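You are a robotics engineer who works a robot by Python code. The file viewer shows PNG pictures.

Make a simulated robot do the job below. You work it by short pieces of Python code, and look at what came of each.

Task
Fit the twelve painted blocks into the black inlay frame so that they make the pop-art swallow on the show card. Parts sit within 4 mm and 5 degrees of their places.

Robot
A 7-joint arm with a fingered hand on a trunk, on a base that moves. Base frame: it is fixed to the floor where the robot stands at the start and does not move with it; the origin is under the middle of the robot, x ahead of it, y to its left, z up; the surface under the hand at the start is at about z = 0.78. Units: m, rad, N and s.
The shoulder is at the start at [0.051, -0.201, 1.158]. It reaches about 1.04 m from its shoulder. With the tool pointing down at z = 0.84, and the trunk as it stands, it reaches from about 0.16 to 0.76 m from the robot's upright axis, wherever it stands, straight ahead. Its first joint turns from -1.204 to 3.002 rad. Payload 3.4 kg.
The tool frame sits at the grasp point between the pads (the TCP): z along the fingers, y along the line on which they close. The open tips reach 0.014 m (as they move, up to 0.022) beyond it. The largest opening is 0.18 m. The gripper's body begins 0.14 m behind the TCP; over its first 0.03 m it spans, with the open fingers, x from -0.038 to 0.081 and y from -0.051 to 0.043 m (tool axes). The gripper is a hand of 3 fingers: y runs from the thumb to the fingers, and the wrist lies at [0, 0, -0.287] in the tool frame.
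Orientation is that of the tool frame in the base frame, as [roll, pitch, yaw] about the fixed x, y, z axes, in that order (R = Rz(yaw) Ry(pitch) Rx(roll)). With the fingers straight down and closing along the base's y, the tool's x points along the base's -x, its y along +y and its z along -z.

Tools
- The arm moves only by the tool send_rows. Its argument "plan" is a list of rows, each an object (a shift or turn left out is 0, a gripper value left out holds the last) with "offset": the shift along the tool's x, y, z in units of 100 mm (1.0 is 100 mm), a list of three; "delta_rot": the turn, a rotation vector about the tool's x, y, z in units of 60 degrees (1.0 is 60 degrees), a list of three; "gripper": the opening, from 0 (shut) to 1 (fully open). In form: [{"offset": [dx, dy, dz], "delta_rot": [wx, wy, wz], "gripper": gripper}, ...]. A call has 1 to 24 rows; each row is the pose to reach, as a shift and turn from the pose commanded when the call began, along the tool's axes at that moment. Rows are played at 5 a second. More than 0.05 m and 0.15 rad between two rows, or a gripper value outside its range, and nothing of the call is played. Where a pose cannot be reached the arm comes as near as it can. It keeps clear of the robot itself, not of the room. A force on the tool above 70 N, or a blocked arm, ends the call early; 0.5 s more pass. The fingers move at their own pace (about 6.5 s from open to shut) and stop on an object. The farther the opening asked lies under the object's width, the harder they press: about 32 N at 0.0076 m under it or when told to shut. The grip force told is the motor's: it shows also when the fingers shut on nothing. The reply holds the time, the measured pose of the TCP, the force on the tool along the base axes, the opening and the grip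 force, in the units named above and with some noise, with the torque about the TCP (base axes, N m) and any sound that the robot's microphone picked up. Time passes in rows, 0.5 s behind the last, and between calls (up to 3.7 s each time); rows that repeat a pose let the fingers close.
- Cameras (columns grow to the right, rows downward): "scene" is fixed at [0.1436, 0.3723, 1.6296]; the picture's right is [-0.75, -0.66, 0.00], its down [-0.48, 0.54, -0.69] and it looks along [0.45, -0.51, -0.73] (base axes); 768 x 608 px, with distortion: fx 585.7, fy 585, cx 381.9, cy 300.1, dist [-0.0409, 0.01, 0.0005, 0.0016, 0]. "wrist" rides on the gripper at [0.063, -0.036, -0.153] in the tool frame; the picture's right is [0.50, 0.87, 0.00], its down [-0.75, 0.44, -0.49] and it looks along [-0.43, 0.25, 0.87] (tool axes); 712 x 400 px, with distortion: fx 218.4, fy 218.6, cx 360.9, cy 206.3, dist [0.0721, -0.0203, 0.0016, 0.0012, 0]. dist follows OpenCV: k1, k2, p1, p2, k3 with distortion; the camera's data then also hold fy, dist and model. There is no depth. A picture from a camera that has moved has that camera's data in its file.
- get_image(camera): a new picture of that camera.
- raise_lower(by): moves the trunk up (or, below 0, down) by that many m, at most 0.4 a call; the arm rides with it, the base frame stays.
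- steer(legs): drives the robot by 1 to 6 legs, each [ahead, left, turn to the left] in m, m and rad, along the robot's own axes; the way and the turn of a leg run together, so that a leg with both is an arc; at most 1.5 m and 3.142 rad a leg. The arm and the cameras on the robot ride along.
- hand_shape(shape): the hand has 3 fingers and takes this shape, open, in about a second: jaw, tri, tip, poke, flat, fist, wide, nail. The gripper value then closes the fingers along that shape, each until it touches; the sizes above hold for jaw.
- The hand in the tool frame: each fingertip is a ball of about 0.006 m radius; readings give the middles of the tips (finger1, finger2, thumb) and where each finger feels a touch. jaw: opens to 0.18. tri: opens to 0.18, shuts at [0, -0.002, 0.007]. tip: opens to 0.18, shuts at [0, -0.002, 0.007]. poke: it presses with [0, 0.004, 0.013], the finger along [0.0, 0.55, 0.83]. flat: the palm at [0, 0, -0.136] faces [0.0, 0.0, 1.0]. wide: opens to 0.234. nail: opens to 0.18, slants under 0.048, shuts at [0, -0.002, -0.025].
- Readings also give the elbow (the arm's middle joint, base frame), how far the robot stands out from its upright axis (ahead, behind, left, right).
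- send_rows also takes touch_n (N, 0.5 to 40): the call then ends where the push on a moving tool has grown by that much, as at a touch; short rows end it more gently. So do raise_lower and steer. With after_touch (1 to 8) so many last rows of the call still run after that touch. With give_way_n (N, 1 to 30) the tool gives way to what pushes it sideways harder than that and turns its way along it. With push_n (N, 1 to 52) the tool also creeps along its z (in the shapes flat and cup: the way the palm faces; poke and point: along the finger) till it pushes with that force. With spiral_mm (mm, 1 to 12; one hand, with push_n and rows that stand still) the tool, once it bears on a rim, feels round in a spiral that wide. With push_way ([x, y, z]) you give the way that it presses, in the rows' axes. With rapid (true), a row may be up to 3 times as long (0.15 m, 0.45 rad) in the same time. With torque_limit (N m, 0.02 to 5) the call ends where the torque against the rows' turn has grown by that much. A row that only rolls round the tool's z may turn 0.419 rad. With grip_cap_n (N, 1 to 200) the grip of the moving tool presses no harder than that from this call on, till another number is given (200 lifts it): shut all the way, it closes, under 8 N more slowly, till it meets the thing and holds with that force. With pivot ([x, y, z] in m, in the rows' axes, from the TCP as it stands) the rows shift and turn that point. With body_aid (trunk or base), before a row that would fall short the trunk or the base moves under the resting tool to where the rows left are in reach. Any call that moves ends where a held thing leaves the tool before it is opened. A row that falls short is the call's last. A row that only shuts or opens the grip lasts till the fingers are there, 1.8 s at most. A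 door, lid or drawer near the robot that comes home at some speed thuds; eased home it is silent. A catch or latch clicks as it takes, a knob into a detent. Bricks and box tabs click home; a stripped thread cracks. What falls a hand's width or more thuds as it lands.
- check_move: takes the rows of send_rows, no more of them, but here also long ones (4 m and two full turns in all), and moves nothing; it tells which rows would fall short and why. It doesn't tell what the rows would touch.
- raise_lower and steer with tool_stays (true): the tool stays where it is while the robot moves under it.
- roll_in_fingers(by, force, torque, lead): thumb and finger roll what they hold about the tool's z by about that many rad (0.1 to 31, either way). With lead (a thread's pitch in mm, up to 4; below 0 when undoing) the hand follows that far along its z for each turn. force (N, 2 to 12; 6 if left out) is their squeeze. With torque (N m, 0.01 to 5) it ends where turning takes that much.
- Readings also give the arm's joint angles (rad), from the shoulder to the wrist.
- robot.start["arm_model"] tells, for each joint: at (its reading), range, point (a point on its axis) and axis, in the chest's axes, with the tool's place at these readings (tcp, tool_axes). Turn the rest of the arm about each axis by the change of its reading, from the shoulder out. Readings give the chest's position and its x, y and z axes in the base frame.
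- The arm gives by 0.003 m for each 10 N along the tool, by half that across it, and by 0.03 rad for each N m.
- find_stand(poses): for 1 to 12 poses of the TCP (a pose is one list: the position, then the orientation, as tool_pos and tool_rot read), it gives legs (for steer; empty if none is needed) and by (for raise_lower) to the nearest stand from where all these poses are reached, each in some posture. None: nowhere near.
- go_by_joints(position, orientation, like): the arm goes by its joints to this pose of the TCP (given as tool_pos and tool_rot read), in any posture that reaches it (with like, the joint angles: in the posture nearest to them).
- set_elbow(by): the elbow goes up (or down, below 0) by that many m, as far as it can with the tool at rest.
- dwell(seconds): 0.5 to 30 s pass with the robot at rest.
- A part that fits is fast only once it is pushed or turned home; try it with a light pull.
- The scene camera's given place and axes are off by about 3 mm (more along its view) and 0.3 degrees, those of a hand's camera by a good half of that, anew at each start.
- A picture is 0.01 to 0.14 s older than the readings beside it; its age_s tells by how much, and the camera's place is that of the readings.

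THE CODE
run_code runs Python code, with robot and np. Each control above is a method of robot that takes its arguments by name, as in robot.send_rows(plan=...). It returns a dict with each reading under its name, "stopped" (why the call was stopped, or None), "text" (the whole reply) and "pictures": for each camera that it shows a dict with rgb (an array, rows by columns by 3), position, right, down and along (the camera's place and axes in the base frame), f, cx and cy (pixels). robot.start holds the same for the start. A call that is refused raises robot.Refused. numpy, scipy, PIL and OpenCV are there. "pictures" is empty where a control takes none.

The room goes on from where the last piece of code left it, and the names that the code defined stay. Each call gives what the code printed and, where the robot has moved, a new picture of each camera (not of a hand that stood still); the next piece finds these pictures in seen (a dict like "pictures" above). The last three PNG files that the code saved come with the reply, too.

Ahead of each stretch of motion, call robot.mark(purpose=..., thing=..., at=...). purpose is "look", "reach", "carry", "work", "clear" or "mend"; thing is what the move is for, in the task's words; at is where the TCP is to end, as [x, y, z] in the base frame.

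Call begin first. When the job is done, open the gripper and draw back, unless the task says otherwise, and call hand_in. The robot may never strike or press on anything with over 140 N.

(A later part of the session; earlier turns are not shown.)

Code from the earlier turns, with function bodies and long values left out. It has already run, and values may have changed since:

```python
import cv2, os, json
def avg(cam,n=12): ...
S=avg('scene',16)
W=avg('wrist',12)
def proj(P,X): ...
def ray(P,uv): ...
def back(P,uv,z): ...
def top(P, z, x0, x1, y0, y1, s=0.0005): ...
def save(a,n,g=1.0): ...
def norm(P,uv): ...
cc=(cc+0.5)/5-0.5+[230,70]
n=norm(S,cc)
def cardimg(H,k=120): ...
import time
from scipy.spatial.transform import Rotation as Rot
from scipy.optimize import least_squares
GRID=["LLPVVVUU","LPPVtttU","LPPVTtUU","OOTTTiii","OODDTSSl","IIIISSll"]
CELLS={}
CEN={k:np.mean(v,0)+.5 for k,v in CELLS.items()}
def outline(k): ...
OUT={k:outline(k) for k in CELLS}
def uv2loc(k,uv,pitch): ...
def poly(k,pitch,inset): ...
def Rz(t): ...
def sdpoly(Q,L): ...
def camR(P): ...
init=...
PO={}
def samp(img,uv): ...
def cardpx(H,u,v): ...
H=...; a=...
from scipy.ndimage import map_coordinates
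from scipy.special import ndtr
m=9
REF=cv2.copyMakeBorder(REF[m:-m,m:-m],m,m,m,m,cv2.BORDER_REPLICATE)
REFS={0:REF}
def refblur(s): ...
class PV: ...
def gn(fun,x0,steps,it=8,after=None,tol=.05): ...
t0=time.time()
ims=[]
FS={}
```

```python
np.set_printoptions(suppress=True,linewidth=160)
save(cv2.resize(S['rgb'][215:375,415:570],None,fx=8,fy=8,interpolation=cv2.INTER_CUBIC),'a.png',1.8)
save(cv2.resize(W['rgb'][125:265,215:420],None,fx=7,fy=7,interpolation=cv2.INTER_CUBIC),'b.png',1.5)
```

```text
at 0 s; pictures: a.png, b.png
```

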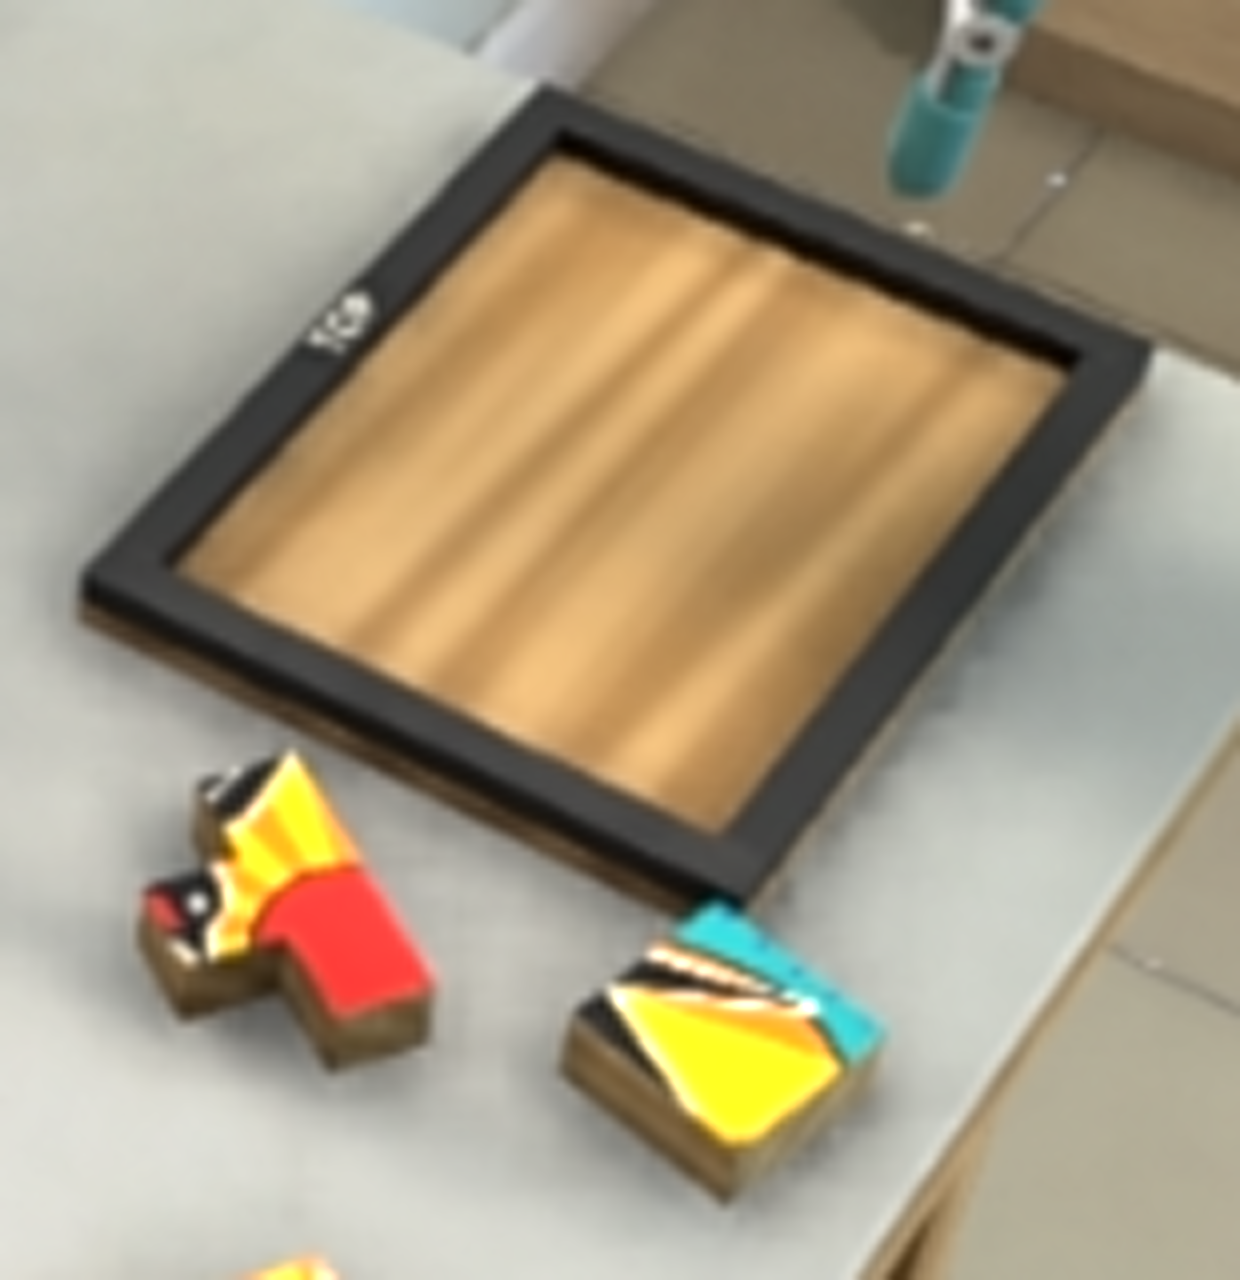

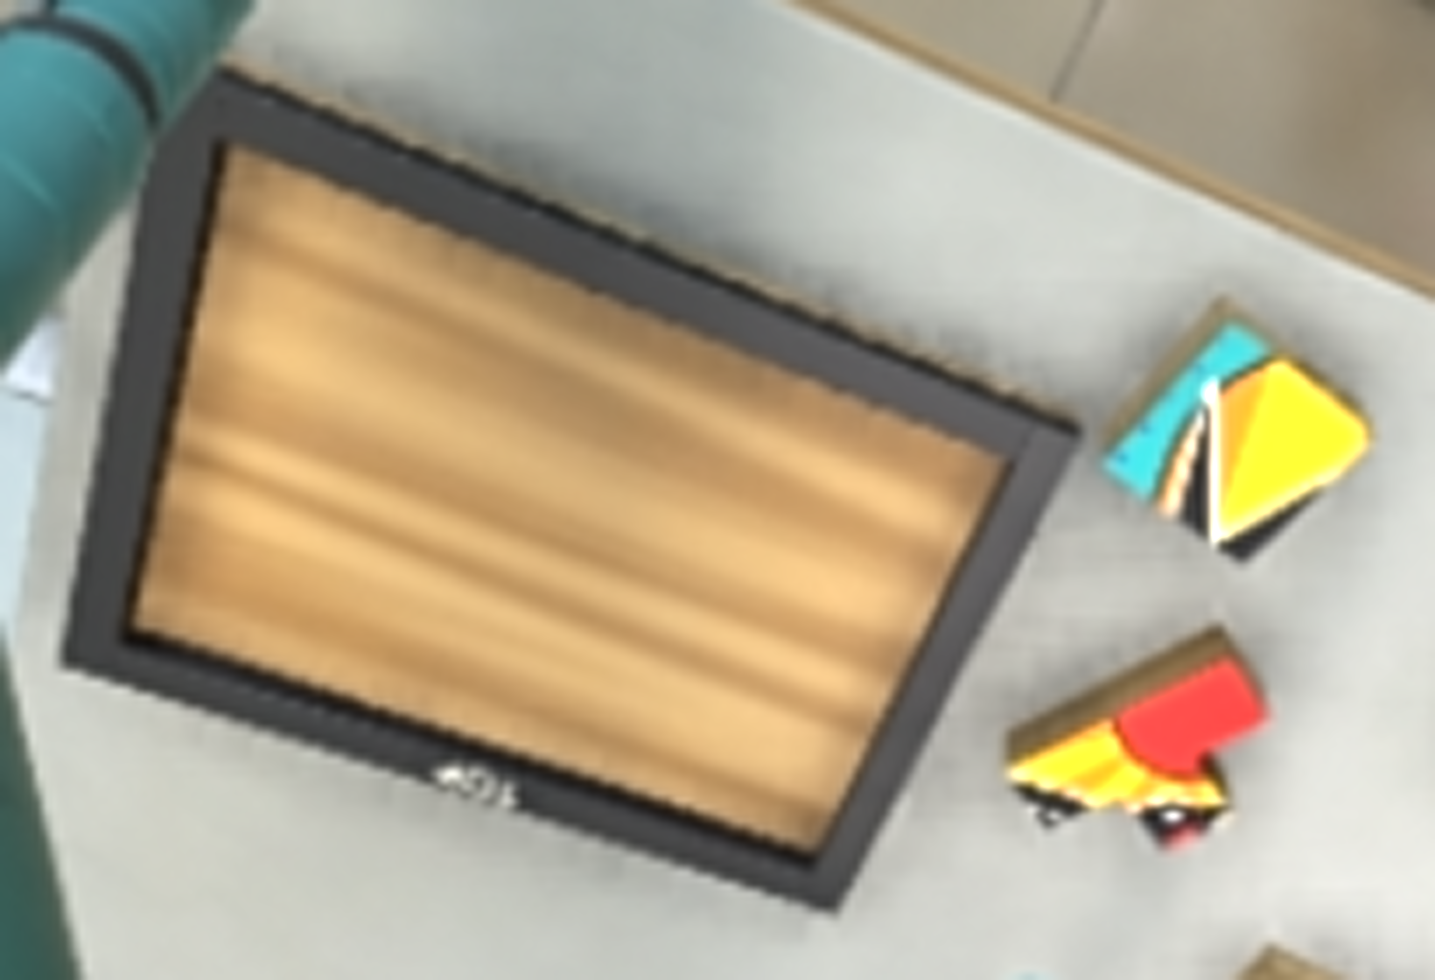

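```python
def rect(a,b): return np.array([[a,b],[-a,b],[-a,-b],[a,-b]])
class FV:
    # frame view; fp = x,y,theta,z_top,a,b,wall,depth,plate
    def __init__(s,P,fp,mask=None,marg=3.0,sig=.6):
        s.P=P;s.Rc=camR(P);s.pc=np.array(P['position']);s.sig=sig
        hh,ww=P['rgb'].shape[:2]; r,c=np.mgrid[:hh,:ww]; key=(hh,ww)
        if key not in NQ: NQ[key]=norm(P,np.stack([c,r],-1).astype(float))
        q=NQ[key]; Ls=s.polys(fp); sd=[sdpoly(q,L)*P['f'] for L in Ls]
        M=(np.minimum(sd[2],sd[4])<marg)&(np.maximum(sd[0],sd[1])>-marg)
        M[:3]=M[-3:]=False; M[:,:3]=M[:,-3:]=False
        if mask is not None: M&=~mask
        s.r,s.c=np.nonzero(M); s.q=q[s.r,s.c]; s.obs=P['rgb'][s.r,s.c].astype(float); s.w=np.ones(len(s.r))
        X=(back(P,np.stack([s.c,s.r],-1).astype(float),fp[3])-np.r_[fp[:2],0])@Rz(fp[2])
        s.X=X; s.ok=~((X[:,0]>fp[4]+.001)&(np.abs(X[:,1])<.018))
        an=(np.arctan2(X[:,1],X[:,0])/(2*np.pi))%1*28
        s.hat=np.maximum(0,1-np.abs((an[:,None]-np.arange(28)+14)%28-14)); s.w=s.w*s.ok
        s.hat4=np.maximum(0,1-np.abs((an[:,None]/7-np.arange(4)+2)%4-2))
    def polys(s,fp):
        x,y,th,z,a,b,wl,dp,pl=fp; o=[]
        for L,dz in [(rect(a,b),0),(rect(a,b),-dp),(rect(a+wl,b+wl),0),(rect(a+wl,b+wl),-dp),(rect(a+wl,b+wl),-dp-pl)]:
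            T=(np.c_[L,np.full(4,dz)]@Rz(th).T+[x,y,z]-s.pc)@s.Rc; o.append(T[:,:2]/np.maximum(T[:,2:],1e-3))
        return o
    def res(s,fp):
        f=s.P['f']/s.sig; sd=[sdpoly(s.q,L)*f for L in s.polys(fp)]
        inn=ndtr(-sd[0]); fl=ndtr(-np.maximum(sd[0],sd[1])); o1=ndtr(-sd[2]); o2=ndtr(-np.minimum(sd[2],sd[3])); o3=ndtr(-np.minimum(sd[2],sd[4]))
        A=np.c_[(inn-fl)+(o2-o1),o3-o2,(o1-inn)[:,None]*s.hat4,fl[:,None]*s.hat,(1-o3)[:,None]*s.hat]; Aw=A*s.w[:,None]
        co=np.linalg.solve(Aw.T@Aw+1e-3*np.eye(A.shape[1]),Aw.T@(s.obs*s.w[:,None])); s.pred=A@co; s.co=co
        return ((s.pred-s.obs)*s.w[:,None]).ravel()
    def rew(s,c=15): s.w=s.ok/np.sqrt(1+(((s.pred-s.obs)**2).sum(1))/c**2)
    show=PV.show
NQ={}
def polymask(sh,polys,dil=0):
    M=np.zeros(sh[:2],np.uint8)
    for p in polys: cv2.fillPoly(M,[np.int32(p)],1)
    if dil: M=cv2.dilate(M,cv2.getStructuringElement(cv2.MORPH_ELLIPSE,(2*dil+1,2*dil+1)))
    return M>0
MW0=polymask(W['rgb'].shape,[[(225,106),(250,110),(253,125),(212,190),(258,400),(140,400),(150,165),(180,155)],[(354,263),(370,263),(380,400),(348,400)],[(472,110),(500,105),(575,165),(585,400),(480,400),(513,185)]],2)
ims=[]
for P,mk in ((S,None),(W,MW0)):
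    fp=np.array([.544,-.425,np.radians(5.5),.796,.079,.105,.014,.01,.006])
    if P is W: fp[:2]+=[-.004,.001]
    for rep in range(3):
        v=FV(P,fp,mk,sig=[1.5,.7,.6][rep])
        fr=[0,1,2] if rep==0 else [0,1,2,4,5,6,7,8]
        def fun(x):
            f=fp.copy(); f[fr]=x; return v.res(f)
        x,cov,e=gn(fun,fp[fr],np.array([1e-4,1e-4,1e-3]+[1e-4]*6)[fr],after=v.rew); fp[fr]=x
    print((fp*[1e3,1e3,57.3,1e3,1e3,1e3,1e3,1e3,1e3]).round(2),e,v.co[:3].round()); ims.append(v.show(400))
    if P is S: FP_S=fp.copy()
    else: FP_W=fp.copy()
save(np.hstack(ims),'a.png',1.3)
FW={}
for k in 'OtUDViL':
    x=FS[k].copy(); x[3:]=[.026,.0003,.021]; x[:2]+=[-.003,0]
    for rep in range(3):
        v=PV(W,k,Rz(x[2]),np.r_[x[:2],.80],x[3],x[5],mask=MW0,sig=[1.2,.6,.6][rep])
        x,cov,e=gn(lambda x:v.res(Rz(x[2]),np.r_[x[:2],.80],*x[3:]),x,[1e-4,1e-4,2e-3,3e-5,5e-5,2e-4],after=v.rew)
    FW[k]=x; print(k,((x-np.r_[FS[k][:3],0,0,0])*[1e3,1e3,57.3,1e3,1e3,1e3]).round(2),round(e,1))
for k in FS:
    print(k,FS[k][:2].round(3),robot.find_stand(poses=[[FS[k][0],FS[k][1],.80,np.pi,0,np.pi]])['text'])
```

```text
[ 547.42 -429.      5.78  796.     78.09  104.85   13.45   10.02    8.36] 3.6908156020350686 [[17. 14. 11.]
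 [46. 39. 30.]
 [31. 32. 32.]]
[ 541.28 -428.56    5.79  796.     77.96  104.04   14.      9.36    8.04] 3.5998710018775646 [[29. 25. 21.]
 [93. 88. 75.]
 [40. 42. 42.]]
O [-4.18 -0.22  0.36 25.98  0.45 17.73] 5.8
t [-5.1  -1.02 -0.01 25.92  0.46 20.67] 5.8
U [-4.34 -1.11 -0.14 25.75 -0.15 18.58] 6.2
D [-5.26 -1.57 -0.27 26.25  0.97 21.18] 5.9
V [-5.2  -2.29 -0.4  25.46  0.16 21.28] 6.3
i [-6.31 -3.2   0.17 25.48  0.06 20.78] 5.4
L [-6.34 -3.5   0.02 25.34 -0.39 19.4 ] 6.3
L [0.727 0.109] legs: [[0.15, 0.075, 0.0]]
by: 0.0
P [0.898 0.   ] legs: [[0.225, 0.075, 0.0]]
by: -0.1
V [ 0.563 -0.043] legs: []
by: 0.0
t [ 0.522 -0.249] legs: []
by: 0.0
U [ 0.43  -0.127] legs: []
by: 0.0
T [ 0.696 -0.163] legs: []
by: -0.1
i [ 0.707 -0.013] legs: [[0.075, 0.075, 0.0]]
by: 0.0
O [ 0.423 -0.284] legs: []
by: 0.0
D [ 0.591 -0.138] legs: []
by: 0.0
I [0.698 0.271] legs: [[0.15, 0.15, 0.0]]
by: 0.0
S [0.629 0.127] legs: [[0.075, 0.0, 0.0]]
by: 0.0
l [ 0.416 -0.005] legs: []
by: 0.0
at 0 s; pictures: scene, wrist, a.png
```

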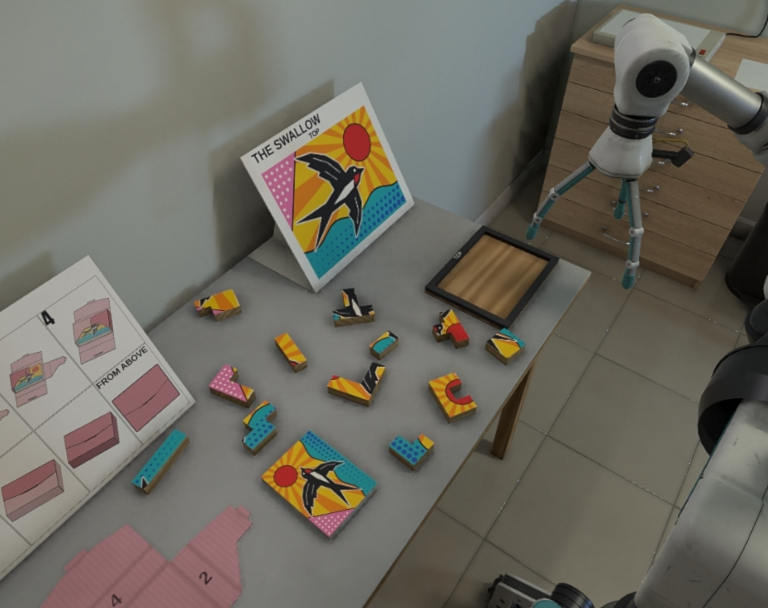

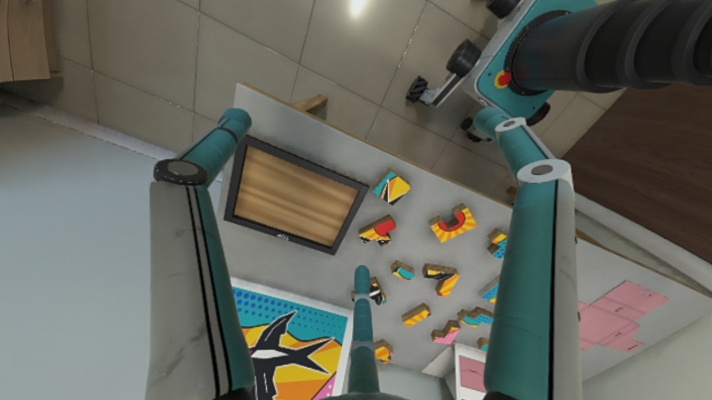

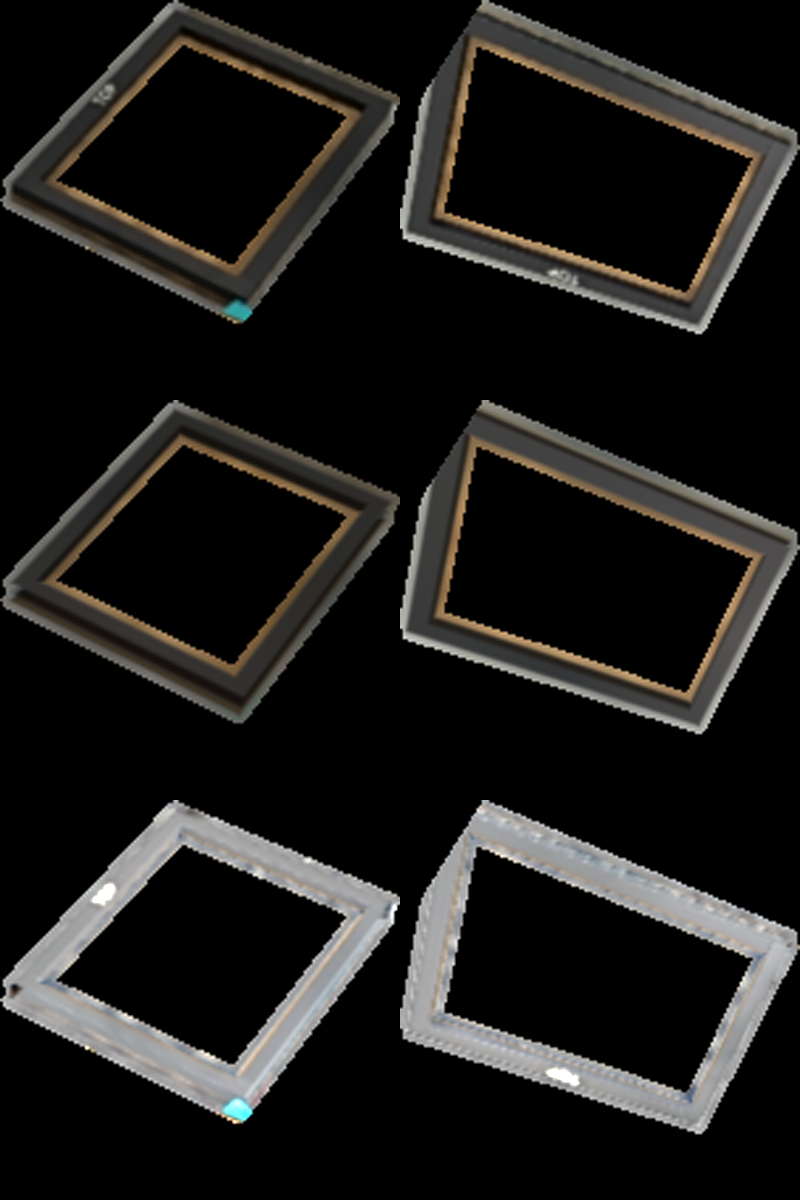

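```python
def tgt(k,fp,bias=(0,0)):
    loc=np.array([(3-CEN[k][1]),(4-CEN[k][0])])*.026+bias
    return np.r_[fp[:2]+Rz(fp[2])[:2,:2]@loc,fp[2]]
def fs(pts): return robot.find_stand(poses=[[p[0],p[1],z,np.pi,0,np.pi] for p,z in pts])['text'].replace('\n',' ')
print('all',fs([(FS[k],.80) for k in 'PIlOU']+[(tgt(k,FP_S),.81) for k in 'Ul']))
print('PI+frame',fs([(FS[k],.80) for k in 'PI']+[(tgt(k,FP_S),.81) for k in 'PIiS']))
print('P+frame',fs([(FS[k],.80) for k in 'P']+[(tgt(k,FP_S),.81) for k in 'P']))
print('noP',fs([(FS[k],.80) for k in 'ILlOUi']+[(tgt(k,FP_S),.81) for k in 'UlI']))
for uv in [(532,92),(580,88),(640,86),(700,85),(545,12),(580,8),(620,2)]:
    d=ray(W,np.array(uv,float)); t=(0-W['position'][1])/d[1]; print(uv,(W['position']+t*d).round(3))
for uv,z in [((415,92),.03),((470,130),.03),((462,58),.08),((480,100),.2),((470,85),.2),((322,110),0),((290,104),.75)]: print(uv,back(W,np.array(uv,float),z).round(3))
for uv,z in [((497,457),0),((590,272),.78),((362,607),.78)]: print(uv,back(S,np.array(uv,float),z).round(3))
save(cv2.resize(W['rgb'][0:200,380:712],None,fx=4,fy=4,interpolation=cv2.INTER_CUBIC),'a.png',1.8)
save(cv2.resize(S['rgb'][0:300,500:768],None,fx=4,fy=4,interpolation=cv2.INTER_CUBIC),'b.png',1.5)
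save(cv2.resize(S['rgb'][300:608,460:768],None,fx=3,fy=3,interpolation=cv2.INTER_CUBIC),'c.png',1.5)
```

```text
all legs: [[0.15, 0.15, 0.0]] by: 0.0
PI+frame legs: [[0.225, 0.075, 0.0]] by: -0.1
P+frame legs: [[0.225, 0.075, 0.0]] by: -0.1
noP legs: [[0.15, 0.15, 0.0]] by: 0.0
(532, 92) [0.096 0.    0.478]
(580, 88) [0.081 0.    0.612]
(640, 86) [0.074 0.    0.724]
(700, 85) [0.067 0.    0.801]
(545, 12) [-0.148  0.     0.222]
(580, 8) [-0.122  0.     0.384]
(620, 2) [-0.106  0.     0.508]
(415, 92) [ 0.215 -0.182  0.03 ]
(470, 130) [0.216 0.152 0.03 ]
(462, 58) [ 0.033 -0.102  0.08 ]
(480, 100) [0.127 0.019 0.2  ]
(470, 85) [ 0.109 -0.051  0.2  ]
(322, 110) [ 0.5   -0.522  0.   ]
(290, 104) [ 0.389 -0.507  0.75 ]
(497, 457) [ 0.461 -0.517  0.   ]
(590, 272) [ 0.402 -0.578  0.78 ]
(362, 607) [0.319 0.215 0.78 ]
at 0 s; pictures: scene, wrist, a.png, b.png, c.png
```

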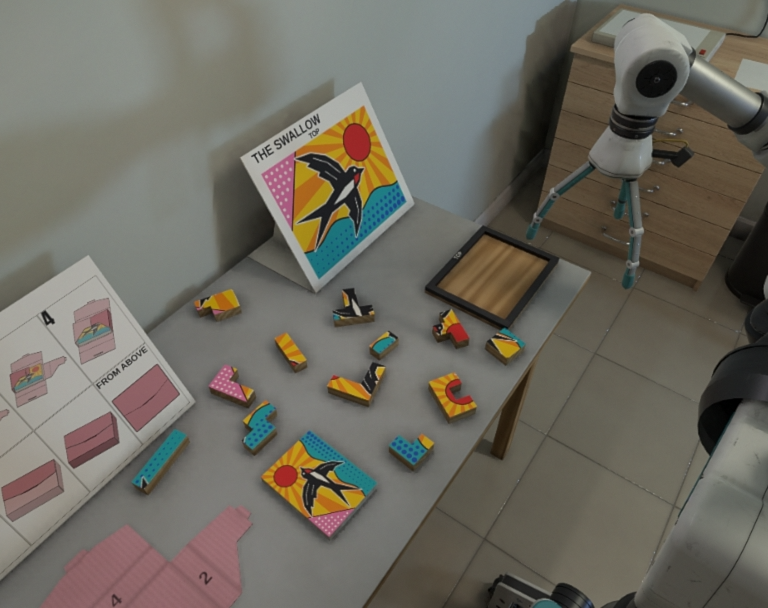

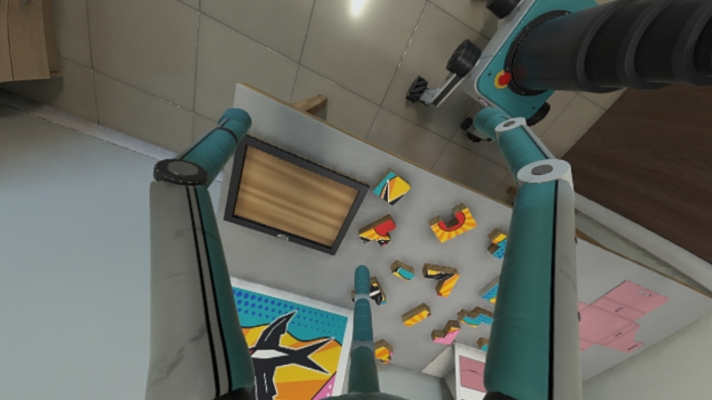

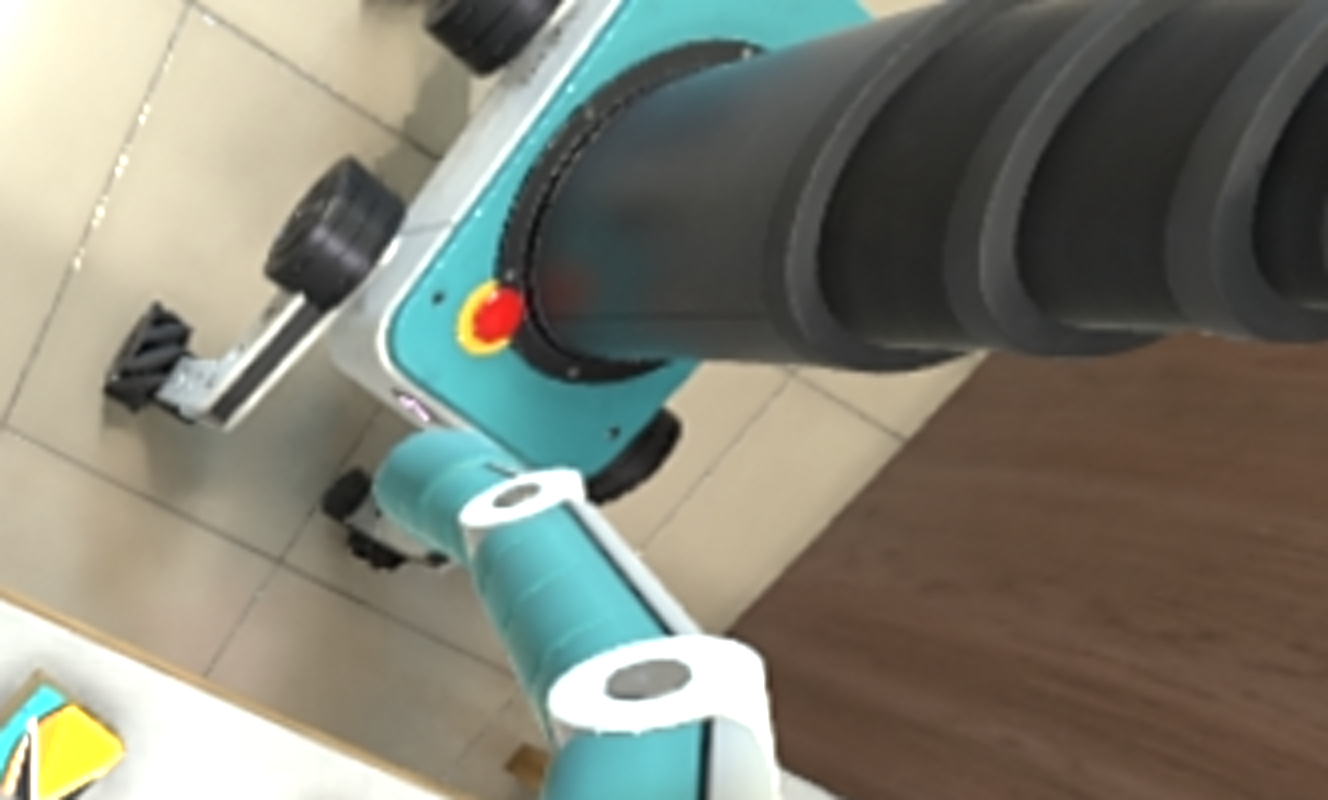

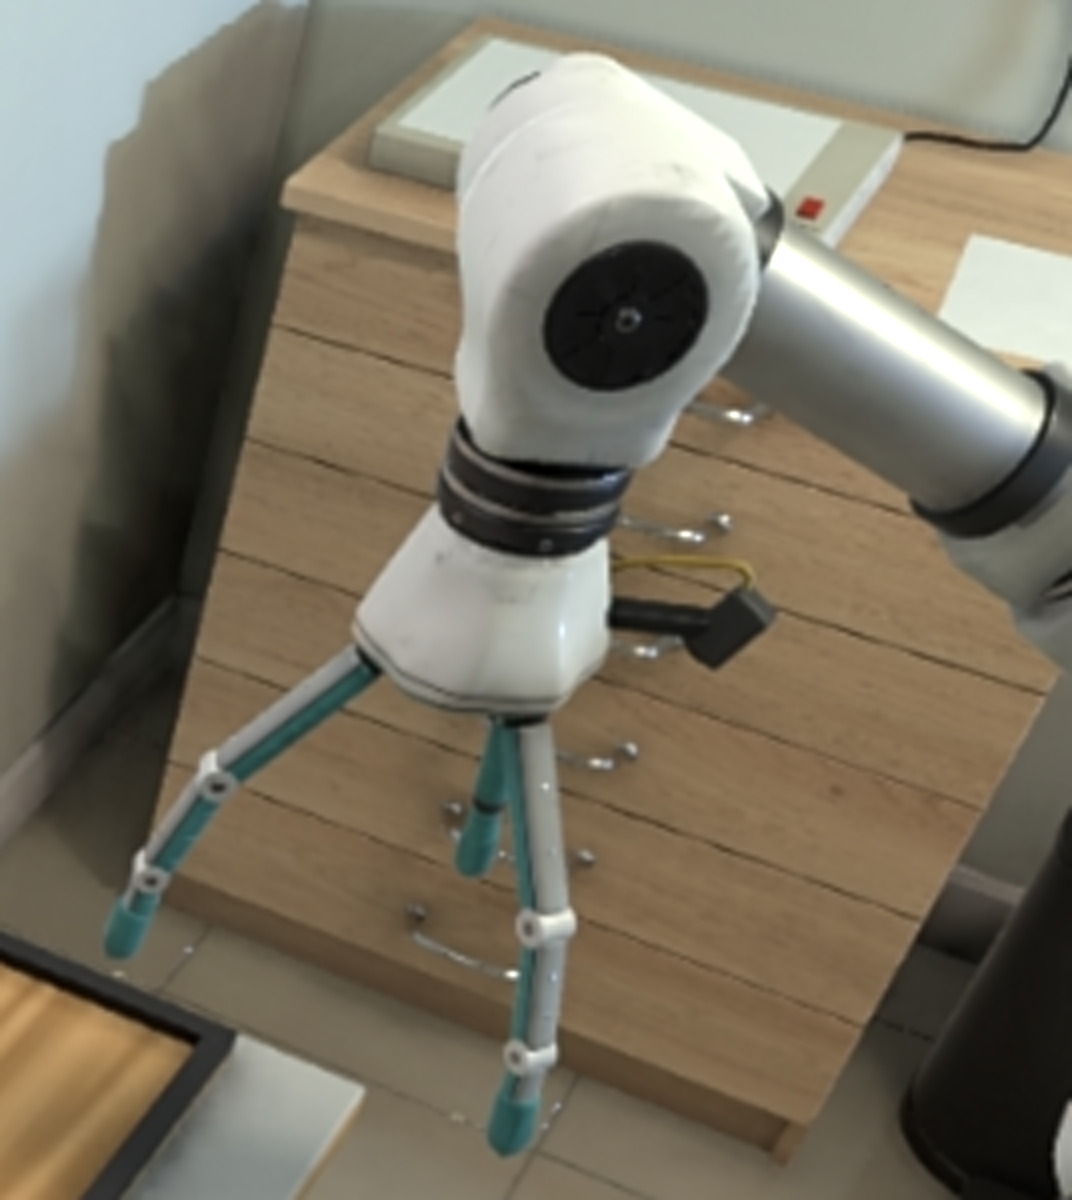

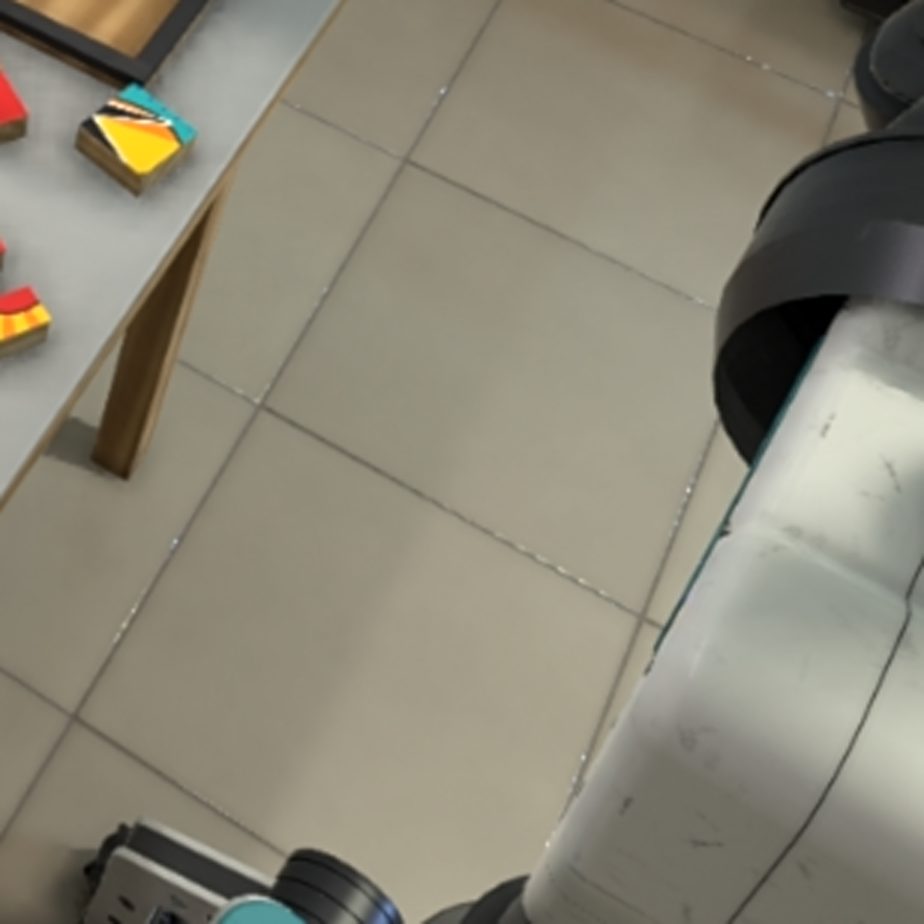

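```python
for uv in [(565,155),(600,118),(630,90)]: print(back(W,np.array(uv,float),0).round(2))
PIT=.026;INS=.0005;RT=.006
def floc(k): return np.array([(3-CEN[k][1]),(4-CEN[k][0])])*PIT
POLY={k:poly(k,PIT,INS) for k in CELLS}
def tips(g,dr=0):
    an=g[2]+np.arange(3)*2*np.pi/3; u=np.c_[np.cos(an),np.sin(an)]; return np.array(g[:2])+(g[3]+dr)*u,u
def ginfo(k,g):
    L=POLY[k]; T,u=tips(g); e=1e-4
    n=np.c_[sdpoly(T+[e,0],L)-sdpoly(T-[e,0],L),sdpoly(T+[0,e],L)-sdpoly(T-[0,e],L)]; n/=np.linalg.norm(n,axis=1)[:,None]+1e-12
    ang=np.degrees(np.arccos(np.clip((n*u).sum(1),-1,1)))
    d0=L-np.roll(L,1,0); d1=np.roll(L,-1,0)-L; cv=L[d0[:,0]*d1[:,1]-d0[:,1]*d1[:,0]>0]
    cm=np.linalg.norm((T-n*RT)[:,None]-cv,axis=2).min()
    clr=sdpoly(tips(g,.008)[0],L).min()-RT
    return ang,cm,clr
def conflicts(k,g,m=.0025):
    Q=np.vstack([tips(g)[0],tips(g,.003)[0]])+floc(k)
    return ''.join(j for j in CELLS if j!=k and sdpoly(Q-floc(j),POLY[j]).min()<RT+m)
GR={}
t0=time.time()
for k in CELLS:
    ax=np.arange(-110,110.1,.5)*1e-3; X,Y=np.meshgrid(ax,ax,indexing='ij'); ok=np.abs(sdpoly(np.stack([X,Y],-1),POLY[k])-RT)<.00027
    best={}; allg=[]
    for ph in np.radians(np.arange(0,120,5)):
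        seenc=set()
        for r in np.arange(14,55,.25)*1e-3:
            M=np.ones((121,121),bool)
            for i in range(3):
                dx=int(round(r*np.cos(ph+i*2*np.pi/3)/5e-4)); dy=int(round(r*np.sin(ph+i*2*np.pi/3)/5e-4))
                M&=ok[160+dx:281+dx,160+dy:281+dy]
            for a,b in zip(*np.nonzero(M)):
                key=(a//4,b//4,int(r*250))
                if key in seenc: continue
                seenc.add(key); g=np.array([ax[160+a],ax[160+b],ph,r]); ang,cm,clr=ginfo(k,g)
                if ang.max()>36 or clr<.004 or cm<.0015: continue
                sc=ang.max()/10+max(0,.008-cm)*500+np.linalg.norm(g[:2])/r*1.5
                cf=conflicts(k,g); allg.append((sc,cf,g))
                if cf not in best or sc<best[cf][0]: best[cf]=(sc,g,ang,cm)
    GR[k]=best
    print(k)
    for cf,(sc,g,ang,cm) in sorted(best.items(),key=lambda z:z[1][0]): print('   ',cf,round(sc,1),(g*[1e3,1e3,57.296,1e3]).round(1),ang.round(),round(cm*1e3,1))
print(time.time()-t0)
```

```text
[0.07 0.68 0.  ]
[-0.12  0.66  0.  ]
[-0.26  0.66  0.  ]
L
    P 2.7 [ 16.5   3.5 105.   22. ] [15.  0. 15.] 21.2
    PO 5.2 [-30.    6.5  60.   21.2] [30.  0. 30.] 12.5
P
    LVTO 5.0 [-3.   1.  65.  36.5] [25.  5. 35.] 5.3
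    LV 5.9 [ 13.    1.  115.   36.5] [25. 35.  5.] 4.3
    LVO 6.0 [-8.   7.  30.  36.2] [30. 30.  0.] 3.0
V
    Pt 2.7 [ 12.5  12.5 105.   22. ] [15.  0. 15.] 21.3
U
t
    VUTi 5.8 [-5.   8.  85.  36.5] [ 5. 25. 35.] 4.2
T
    tOS 3.9 [ 0.   4.  90.  51.3] [ 0. 30. 30.] 6.5
O
    LPTI 5.7 [ 4.5  0.  60.  36.2] [30.  0. 30.] 2.9
    LTDI 5.7 [ 0.   4.5 30.  36.2] [30. 30.  0.] 2.9
    LPDI 5.7 [-4.5  0.   0.  36.2] [ 0. 30. 30.] 2.9
    PTDI 5.7 [ 0.  -4.5 90.  36.2] [ 0. 30. 30.] 2.9
i
    USl 4.7 [  0.  -23.5  30.   21.2] [30. 30.  0.] 12.5
    UtTS 4.7 [ 0.  23.5 90.  21.2] [ 0. 30. 30.] 12.5
D
    TI 3.7 [  0.  -10.   30.   21.5] [30. 30.  0.] 12.5
    TOI 3.7 [ 0.  10.5 90.  21.2] [ 0. 30. 30.] 12.5
S
l
    S 2.0 [-5.5 -5.5 45.  22. ] [ 0. 15. 15.] 21.4
I
2.600781202316284
at 0 s; pictures: none, as the robot has not moved
```

```python
def solve_grasps(k,phs,seeds):
    L=POLY[k]; G=np.array([[s[0],s[1],p,s[2]] for p in phs for s in seeds]); e=5e-5
    an=G[:,2:3]+np.arange(3)*2*np.pi/3; u=np.stack([np.cos(an),np.sin(an)],-1)
    for it in range(14):
        T=G[:,None,:2]+G[:,None,3:]*u; f=sdpoly(T,L)-RT
        n=np.stack([sdpoly(T+[e,0],L)-sdpoly(T-[e,0],L),sdpoly(T+[0,e],L)-sdpoly(T-[0,e],L)],-1)/(2*e)
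        J=np.concatenate([n,(n*u).sum(-1,keepdims=True)],-1)
        d=-np.linalg.solve(J.transpose(0,2,1)@J+1e-3*np.eye(3),(J.transpose(0,2,1)@f[...,None]))[...,0]
        G[:,[0,1,3]]+=np.clip(d,-.005,.005)
    return G[(np.abs(f).max(1)<5e-5)&(G[:,3]>.012)&((n*u).sum(-1).min(1)>.6)]
ALLG={}
for k in CELLS:
    seeds=[(a,b,r) for a in np.arange(-.03,.031,.004) for b in np.arange(-.03,.031,.004) for r in (.022,.035,.05)]
    G=solve_grasps(k,np.radians(np.arange(0,120,5)),seeds)
    _,ix=np.unique(np.round(G*[1000,1000,100,1000]),axis=0,return_index=True); best={}; ALLG[k]=[]
    for g in G[ix]:
        ang,cm,clr=ginfo(k,g)
        if ang.max()>36 or clr<.004 or cm<.0015: continue
        sc=ang.max()/10+max(0,.008-cm)*500+np.linalg.norm(g[:2])/g[3]*1.5; cf=conflicts(k,g); ALLG[k].append((sc,cf,g))
        if cf not in best or sc<best[cf][0]: best[cf]=(sc,g,ang,cm)
    for cf,v in GR[k].items():
        if cf not in best or v[0]<best[cf][0]: best[cf]=v
    GR[k]=best; print(k)
    for cf,(sc,g,ang,cm) in sorted(best.items(),key=lambda z:z[1][0]): print('   ',cf,round(sc,1),(g*[1e3,1e3,57.296,1e3]).round(1),ang.round(),round(cm*1e3,1))
```

```text
L
    P 2.7 [ 16.5   3.5 105.   22. ] [15.  0. 15.] 21.2
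    PO 5.1 [-29.6   6.5  60.   21.4] [30.  0. 30.] 12.5
P
    LVTO 5.0 [-3.   1.  65.  36.5] [25.  5. 35.] 5.3
    LV 5.9 [ 13.    1.  115.   36.5] [25. 35.  5.] 4.3
    LVO 6.0 [-8.   7.  30.  36.2] [30. 30.  0.] 3.0
V
    Pt 2.7 [ 12.5  12.5 105.   22. ] [15.  0. 15.] 21.3
    PtT 5.6 [-33.5  15.6  60.   21.4] [30.  0. 30.] 12.5
    Ut 5.6 [ 15.6 -33.5  30.   21.4] [30. 30.  0.] 12.5
U
    ti 3.2 [-23.1  -7.5  45.   22.1] [ 0. 15. 15.] 21.1
    t 3.2 [23.1 -7.5 15.  22.1] [15.  0. 15.] 21.1
t
    VUTi 5.8 [-4.9  8.1 85.  36.5] [ 5. 25. 35.] 4.3
T
    tOS 3.9 [ 0.   4.  90.  51.3] [ 0. 30. 30.] 6.5
    PVOD 5.4 [ 0.  33.5 90.  21.4] [ 0. 30. 30.] 12.5
    PtOS 6.6 [ 2.2  3.5 85.  51.6] [ 5. 25. 35.] 2.0
O
    LPTI 5.7 [ 4.5  0.  60.  36.2] [30.  0. 30.] 2.9
    LTDI 5.7 [ 0.   4.5 30.  36.2] [30. 30.  0.] 2.9
    LPDI 5.7 [-4.5  0.   0.  36.2] [ 0. 30. 30.] 2.9
    PTDI 5.7 [ 0.  -4.5 90.  36.2] [ 0. 30. 30.] 2.9
i
    USl 4.6 [ -0.  -23.1  30.   21.4] [30. 30.  0.] 12.5
    UtTS 4.6 [ 0.  23.1 90.  21.4] [ 0. 30. 30.] 12.5
D
    TI 3.7 [  0.  -10.   30.   21.5] [30. 30.  0.] 12.5
    TOI 3.7 [ 0.  10.1 90.  21.4] [ 0. 30. 30.] 12.5
S
l
    S 2.0 [-5.5 -5.5 45.  22. ] [ 0. 15. 15.] 21.4
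I
    DS 5.5 [ -0.  -36.1  30.   21.4] [30. 30.  0.] 12.5
    O 5.5 [ 0.  36.1 90.  21.4] [ 0. 30. 30.] 12.5
at 0 s; pictures: none, as the robot has not moved
```

```python
def normals(k,g):
    L=POLY[k]; T,u=tips(g); e=4e-4
    n=np.c_[sdpoly(T+[e,0],L)-sdpoly(T-[e,0],L),sdpoly(T+[0,e],L)-sdpoly(T-[0,e],L)]; return T,u,n/np.linalg.norm(n,axis=1)[:,None]
_a=np.radians(np.arange(0,360,6)); _r=np.r_[np.arange(0,.06,.002),.07,.085,.1,.15,.3,1]
FOC=(_r[:,None,None]*np.c_[np.cos(_a),np.sin(_a)]).reshape(-1,2)
def fric(k,g):
    # least friction angle at which three real squeezing forces balance
    T,u,n=normals(k,g); C=T-n*RT; d=C[None]-FOC[:,None]; d/=np.linalg.norm(d,axis=2,keepdims=True)+1e-9
    c=(d*n).sum(-1); d*=np.sign(c)[...,None]; cr=lambda a,b:a[:,0]*b[:,1]-a[:,1]*b[:,0]
    w=np.stack([cr(d[:,1],d[:,2]),cr(d[:,2],d[:,0]),cr(d[:,0],d[:,1])],1); w*=np.sign(w[:,:1])
    ok=w.min(1)>.35*w.max(1)
    return np.degrees(np.arccos(np.clip(np.abs(c[ok]).min(1).max(),0,1))) if ok.any() else 90
for k in CELLS:
    L=POLY[k]
    seeds=[(a,b,r) for a in np.arange(-.036,.037,.004) for b in np.arange(-.036,.037,.004) for r in (.022,.035,.05)]
    G=np.array([[s[0],s[1],p,s[2]] for p in np.radians(np.arange(0,120,5)) for s in seeds]); e=5e-5
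    an=G[:,2:3]+np.arange(3)*2*np.pi/3; u=np.stack([np.cos(an),np.sin(an)],-1)
    for it in range(14):
        T=G[:,None,:2]+G[:,None,3:]*u; f=sdpoly(T,L)-RT
        n=np.stack([sdpoly(T+[e,0],L)-sdpoly(T-[e,0],L),sdpoly(T+[0,e],L)-sdpoly(T-[0,e],L)],-1)/(2*e)
        J=np.concatenate([n,(n*u).sum(-1,keepdims=True)],-1)
        G[:,[0,1,3]]+=np.clip(-np.linalg.solve(J.transpose(0,2,1)@J+1e-3*np.eye(3),(J.transpose(0,2,1)@f[...,None]))[...,0],-.005,.005)
    G=G[(np.abs(f).max(1)<5e-5)&(G[:,3]>.012)&((n*u).sum(-1).min(1)>.47)]
    _,ix=np.unique(np.round(G*[700,700,100,700]),axis=0,return_index=True); best={}; ALLG[k]=[]
    for g in list(G[ix])+[v[1] for v in GR[k].values()]:
        ang,cm,clr=ginfo(k,g)
        if ang.max()>61 or clr<.0035 or cm<.0025: continue
        fa=fric(k,g)
        if fa>25: continue
        sc=ang.max()/20+fa/10+max(0,.008-cm)*500+np.linalg.norm(g[:2])/g[3]*1.5; cf=conflicts(k,g); ALLG[k].append((sc,cf,g))
        if cf not in best or sc<best[cf][0]: best[cf]=(sc,g,ang,cm,fa)
    GR[k]=best; print(k)
    for cf,(sc,g,ang,cm,fa) in sorted(best.items(),key=lambda z:z[1][0]): print('   ',cf,round(sc,1),(g*[1e3,1e3,57.296,1e3]).round(1),ang.round(),round(cm*1e3,1),round(fa))
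```

```text
L
    P 2.2 [ 16.6   3.6 105.   22.1] [15.  0. 15.] 21.1 3
    PO 5.0 [-29.6   6.5  60.   21.4] [30.  0. 30.] 12.5 14
P
    LVT 4.2 [-2.9 -0.6 70.  36.9] [20. 10. 40.] 8.0 21
    LV 4.6 [ 13.3  -0.6 110.   36.9] [20. 40. 10.] 9.1 21
    LVTO 4.8 [-3.   1.  65.  36.5] [25.  5. 35.] 5.3 15
    LVO 5.6 [-8.   7.  30.  36.2] [30. 30.  0.] 3.0 12
V
    Pt 2.3 [ 12.5  12.5 105.   22. ] [15.  0. 15.] 21.3 4
    t 4.6 [21.8 -8.  60.  24.7] [60.  0. 60.] 14.7 2
    PtT 4.9 [-16.   21.8  30.   24.7] [60. 60.  0.] 11.5 2
    Ut 5.6 [ 15.6 -33.5  30.   21.4] [30. 30.  0.] 12.5 15
U
    ti 2.6 [-23.1  -7.5  45.   22.1] [ 0. 15. 15.] 21.1 2
    t 2.6 [23.1 -7.5 15.  22.1] [15.  0. 15.] 21.1 2
t
    VUT 3.1 [ 0.3 -0.   0.  24.7] [ 0. 60. 60.] 17.1 1
    VUi 4.5 [-3.3  8.1 80.  36.9] [10. 20. 40.] 8.0 21
    VUTi 4.5 [-3.3 -8.1 40.  36.9] [40. 20. 10.] 8.0 21
T
    tOS 3.5 [ 0.   4.  90.  51.3] [ 0. 30. 30.] 6.5 11
    ViD 3.7 [-0.  -9.4 30.  24.7] [60. 60.  0.] 17.1 1
    PVOD 5.3 [ 0.  33.5 90.  21.4] [ 0. 30. 30.] 12.5 14
O
    LPTI 5.3 [ 4.5  0.  60.  36.2] [30.  0. 30.] 2.9 10
    LTDI 5.3 [ 0.   4.5 30.  36.2] [30. 30.  0.] 2.9 10
    LPDI 5.3 [-4.5  0.   0.  36.2] [ 0. 30. 30.] 2.9 10
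    PTDI 5.3 [ 0.  -4.5 90.  36.2] [ 0. 30. 30.] 2.9 10
i
    UtS 3.5 [ 6.2 -0.  60.  24.7] [60.  0. 60.] 17.1 1
    USl 3.5 [-6.2  0.   0.  24.7] [ 0. 60. 60.] 17.1 1
    UtTSl 3.8 [-6.2  8.   0.  24.7] [ 0. 60. 60.] 9.1 2
    UtTS 3.8 [ 6.2  8.  60.  24.7] [60.  0. 60.] 9.1 2
    UtSl 3.8 [ 6.2 -8.  60.  24.7] [60.  0. 60.] 9.1 2
D
    TOI 3.3 [ 0.  10.1 90.  21.4] [ 0. 30. 30.] 12.5 11
    TI 3.3 [ -0.  -10.1  30.   21.4] [30. 30.  0.] 12.5 11
    TOSI 5.4 [-6.2  0.   0.  24.7] [ 0. 60. 60.] 4.1 1
    TSI 5.6 [ -1.9 -10.1  20.   21.7] [20. 40. 10.] 6.8 23
S
l
    S 1.3 [-5.8 -5.8 45.  22.1] [ 0. 15. 15.] 21.1 0
I
    OD 3.5 [ 6.2 -0.  60.  24.7] [60.  0. 60.] 30.1 1
    D 3.8 [-6.2 -8.   0.  24.7] [ 0. 60. 60.] 22.1 2
    O 4.0 [-6.2 12.   0.  24.7] [ 0. 60. 60.] 18.1 2
    TOD 4.6 [  6.2 -22.   60.   24.7] [60.  0. 60.] 8.1 2
    DS 5.2 [ -0.  -36.1  30.   21.4] [30. 30.  0.] 12.5 11
    TODS 6.8 [  6.2 -26.   60.   24.7] [60.  0. 60.] 4.1 3
    TDS 7.6 [  1.9 -36.1  40.   21.7] [40. 20. 10.] 6.8 25
at 0 s; pictures: none, as the robot has not moved
```

```python
for i in range(3):
    r=robot.get_image(camera='wrist'); p=r['pictures']['wrist']; print({k:v for k,v in r.items() if k not in('pictures','text')},p['position'],p['along'],p['right'])
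print(r['text'])
RD=np.diag([-1.,1,-1])
def Rtool(psi): return Rz(psi)@RD
def pose_of(r): return np.array(r['tool_pos'],float),Rot.from_euler('xyz',r['tool_rot']).as_matrix()
def row(p0,R0,p,R,g=None):
    d={'offset':(R0.T@(np.array(p)-p0)*10).tolist(),'delta_rot':(Rot.from_matrix(R0.T@R).as_rotvec()/(np.pi/3)).tolist()}
    if g is not None: d['gripper']=float(np.clip(g,0,1))
    return d
p0,R0=pose_of(robot.start)
for k in 'OTViUtlDS':
    print(k,robot.check_move(plan=[row(p0,R0,[*FS[k][:2],.86],Rtool(1.0)),row(p0,R0,[*FS[k][:2],.805],Rtool(1.0)),row(p0,R0,[*tgt(k,FP_S)[:2],.85],Rtool(1.0))])['text'])
```

```text
{'stopped': None, 'taken': ''} [ 0.2972 -0.4195  1.1703] [ 0.4272  0.2469 -0.8698] [-0.5005  0.8657 -0.    ]
{'stopped': None, 'taken': ''} [ 0.2972 -0.4195  1.1703] [ 0.4272  0.2469 -0.8698] [-0.5005  0.8657 -0.    ]
{'stopped': None, 'taken': ''} [ 0.2972 -0.4195  1.1703] [ 0.4272  0.2469 -0.8698] [-0.5005  0.8657 -0.    ]
taken
O every row is in reach
fingertips at the last pose, as now bent (base frame): [[0.427, -0.398, 0.845], [0.516, -0.258, 0.845], [0.593, -0.405, 0.845]]
T every row is in reach
fingertips at the last pose, as now bent (base frame): [[0.448, -0.471, 0.845], [0.537, -0.331, 0.845], [0.614, -0.479, 0.845]]
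V every row is in reach
fingertips at the last pose, as now bent (base frame): [[0.51, -0.47, 0.845], [0.6, -0.33, 0.845], [0.676, -0.478, 0.845]]
i every row is in reach
fingertips at the last pose, as now bent (base frame): [[0.455, -0.539, 0.845], [0.544, -0.399, 0.845], [0.621, -0.546, 0.845]]
U every row is in reach
fingertips at the last pose, as now bent (base frame): [[0.508, -0.549, 0.845], [0.597, -0.409, 0.845], [0.674, -0.556, 0.845]]
t every row is in reach
fingertips at the last pose, as now bent (base frame): [[0.497, -0.508, 0.845], [0.587, -0.368, 0.845], [0.663, -0.516, 0.845]]
l every row is in reach
fingertips at the last pose, as now bent (base frame): [[0.413, -0.56, 0.845], [0.503, -0.42, 0.845], [0.579, -0.568, 0.845]]
D every row is in reach
fingertips at the last pose, as now bent (base frame): [[0.419, -0.451, 0.845], [0.509, -0.311, 0.845], [0.585, -0.458, 0.845]]
S every row is in reach
fingertips at the last pose, as now bent (base frame): [[0.413, -0.517, 0.845], [0.503, -0.377, 0.845], [0.579, -0.524, 0.845]]
at 0 s; pictures: scene, wrist
```

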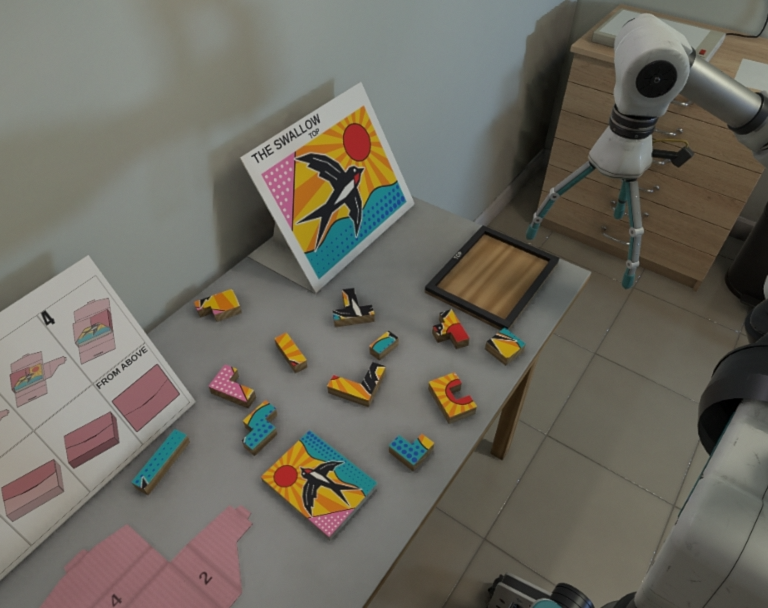

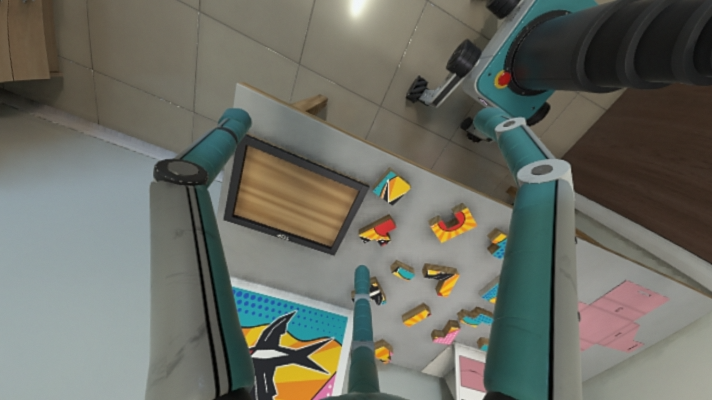

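```python
import re,ast
rng=np.random.default_rng(0)
def cmd_probe(n=25,R=RD):
    o=[]
    for i in range(n):
        d=rng.uniform(-.004,.004,3); d[2]-=.004
        t=robot.check_move(plan=[{'offset':(R.T@d*10).tolist()}])['text']
        o.append(np.array(ast.literal_eval(t.split('(base frame): ')[1].split('\n')[0]))-d)
    return np.mean(o,0),np.std(o,0).max()
m_,s_=cmd_probe(); print(m_.round(4),s_,m_.mean(0).round(4))
print(robot.check_move(plan=[{'offset':[0,0,.1]}]).keys())
```

```text
[[ 0.2754 -0.3332  1.0124]
 [ 0.4414 -0.3332  1.0125]
 [ 0.3584 -0.4772  1.0127]] 0.00030632275667650074 [ 0.3584 -0.3812  1.0125]
dict_keys(['stopped', 'text', 'every row is in reach', 'fingertips at the last pose, as now bent (base frame)', 'pictures'])
at 0 s; pictures: scene, wrist
```

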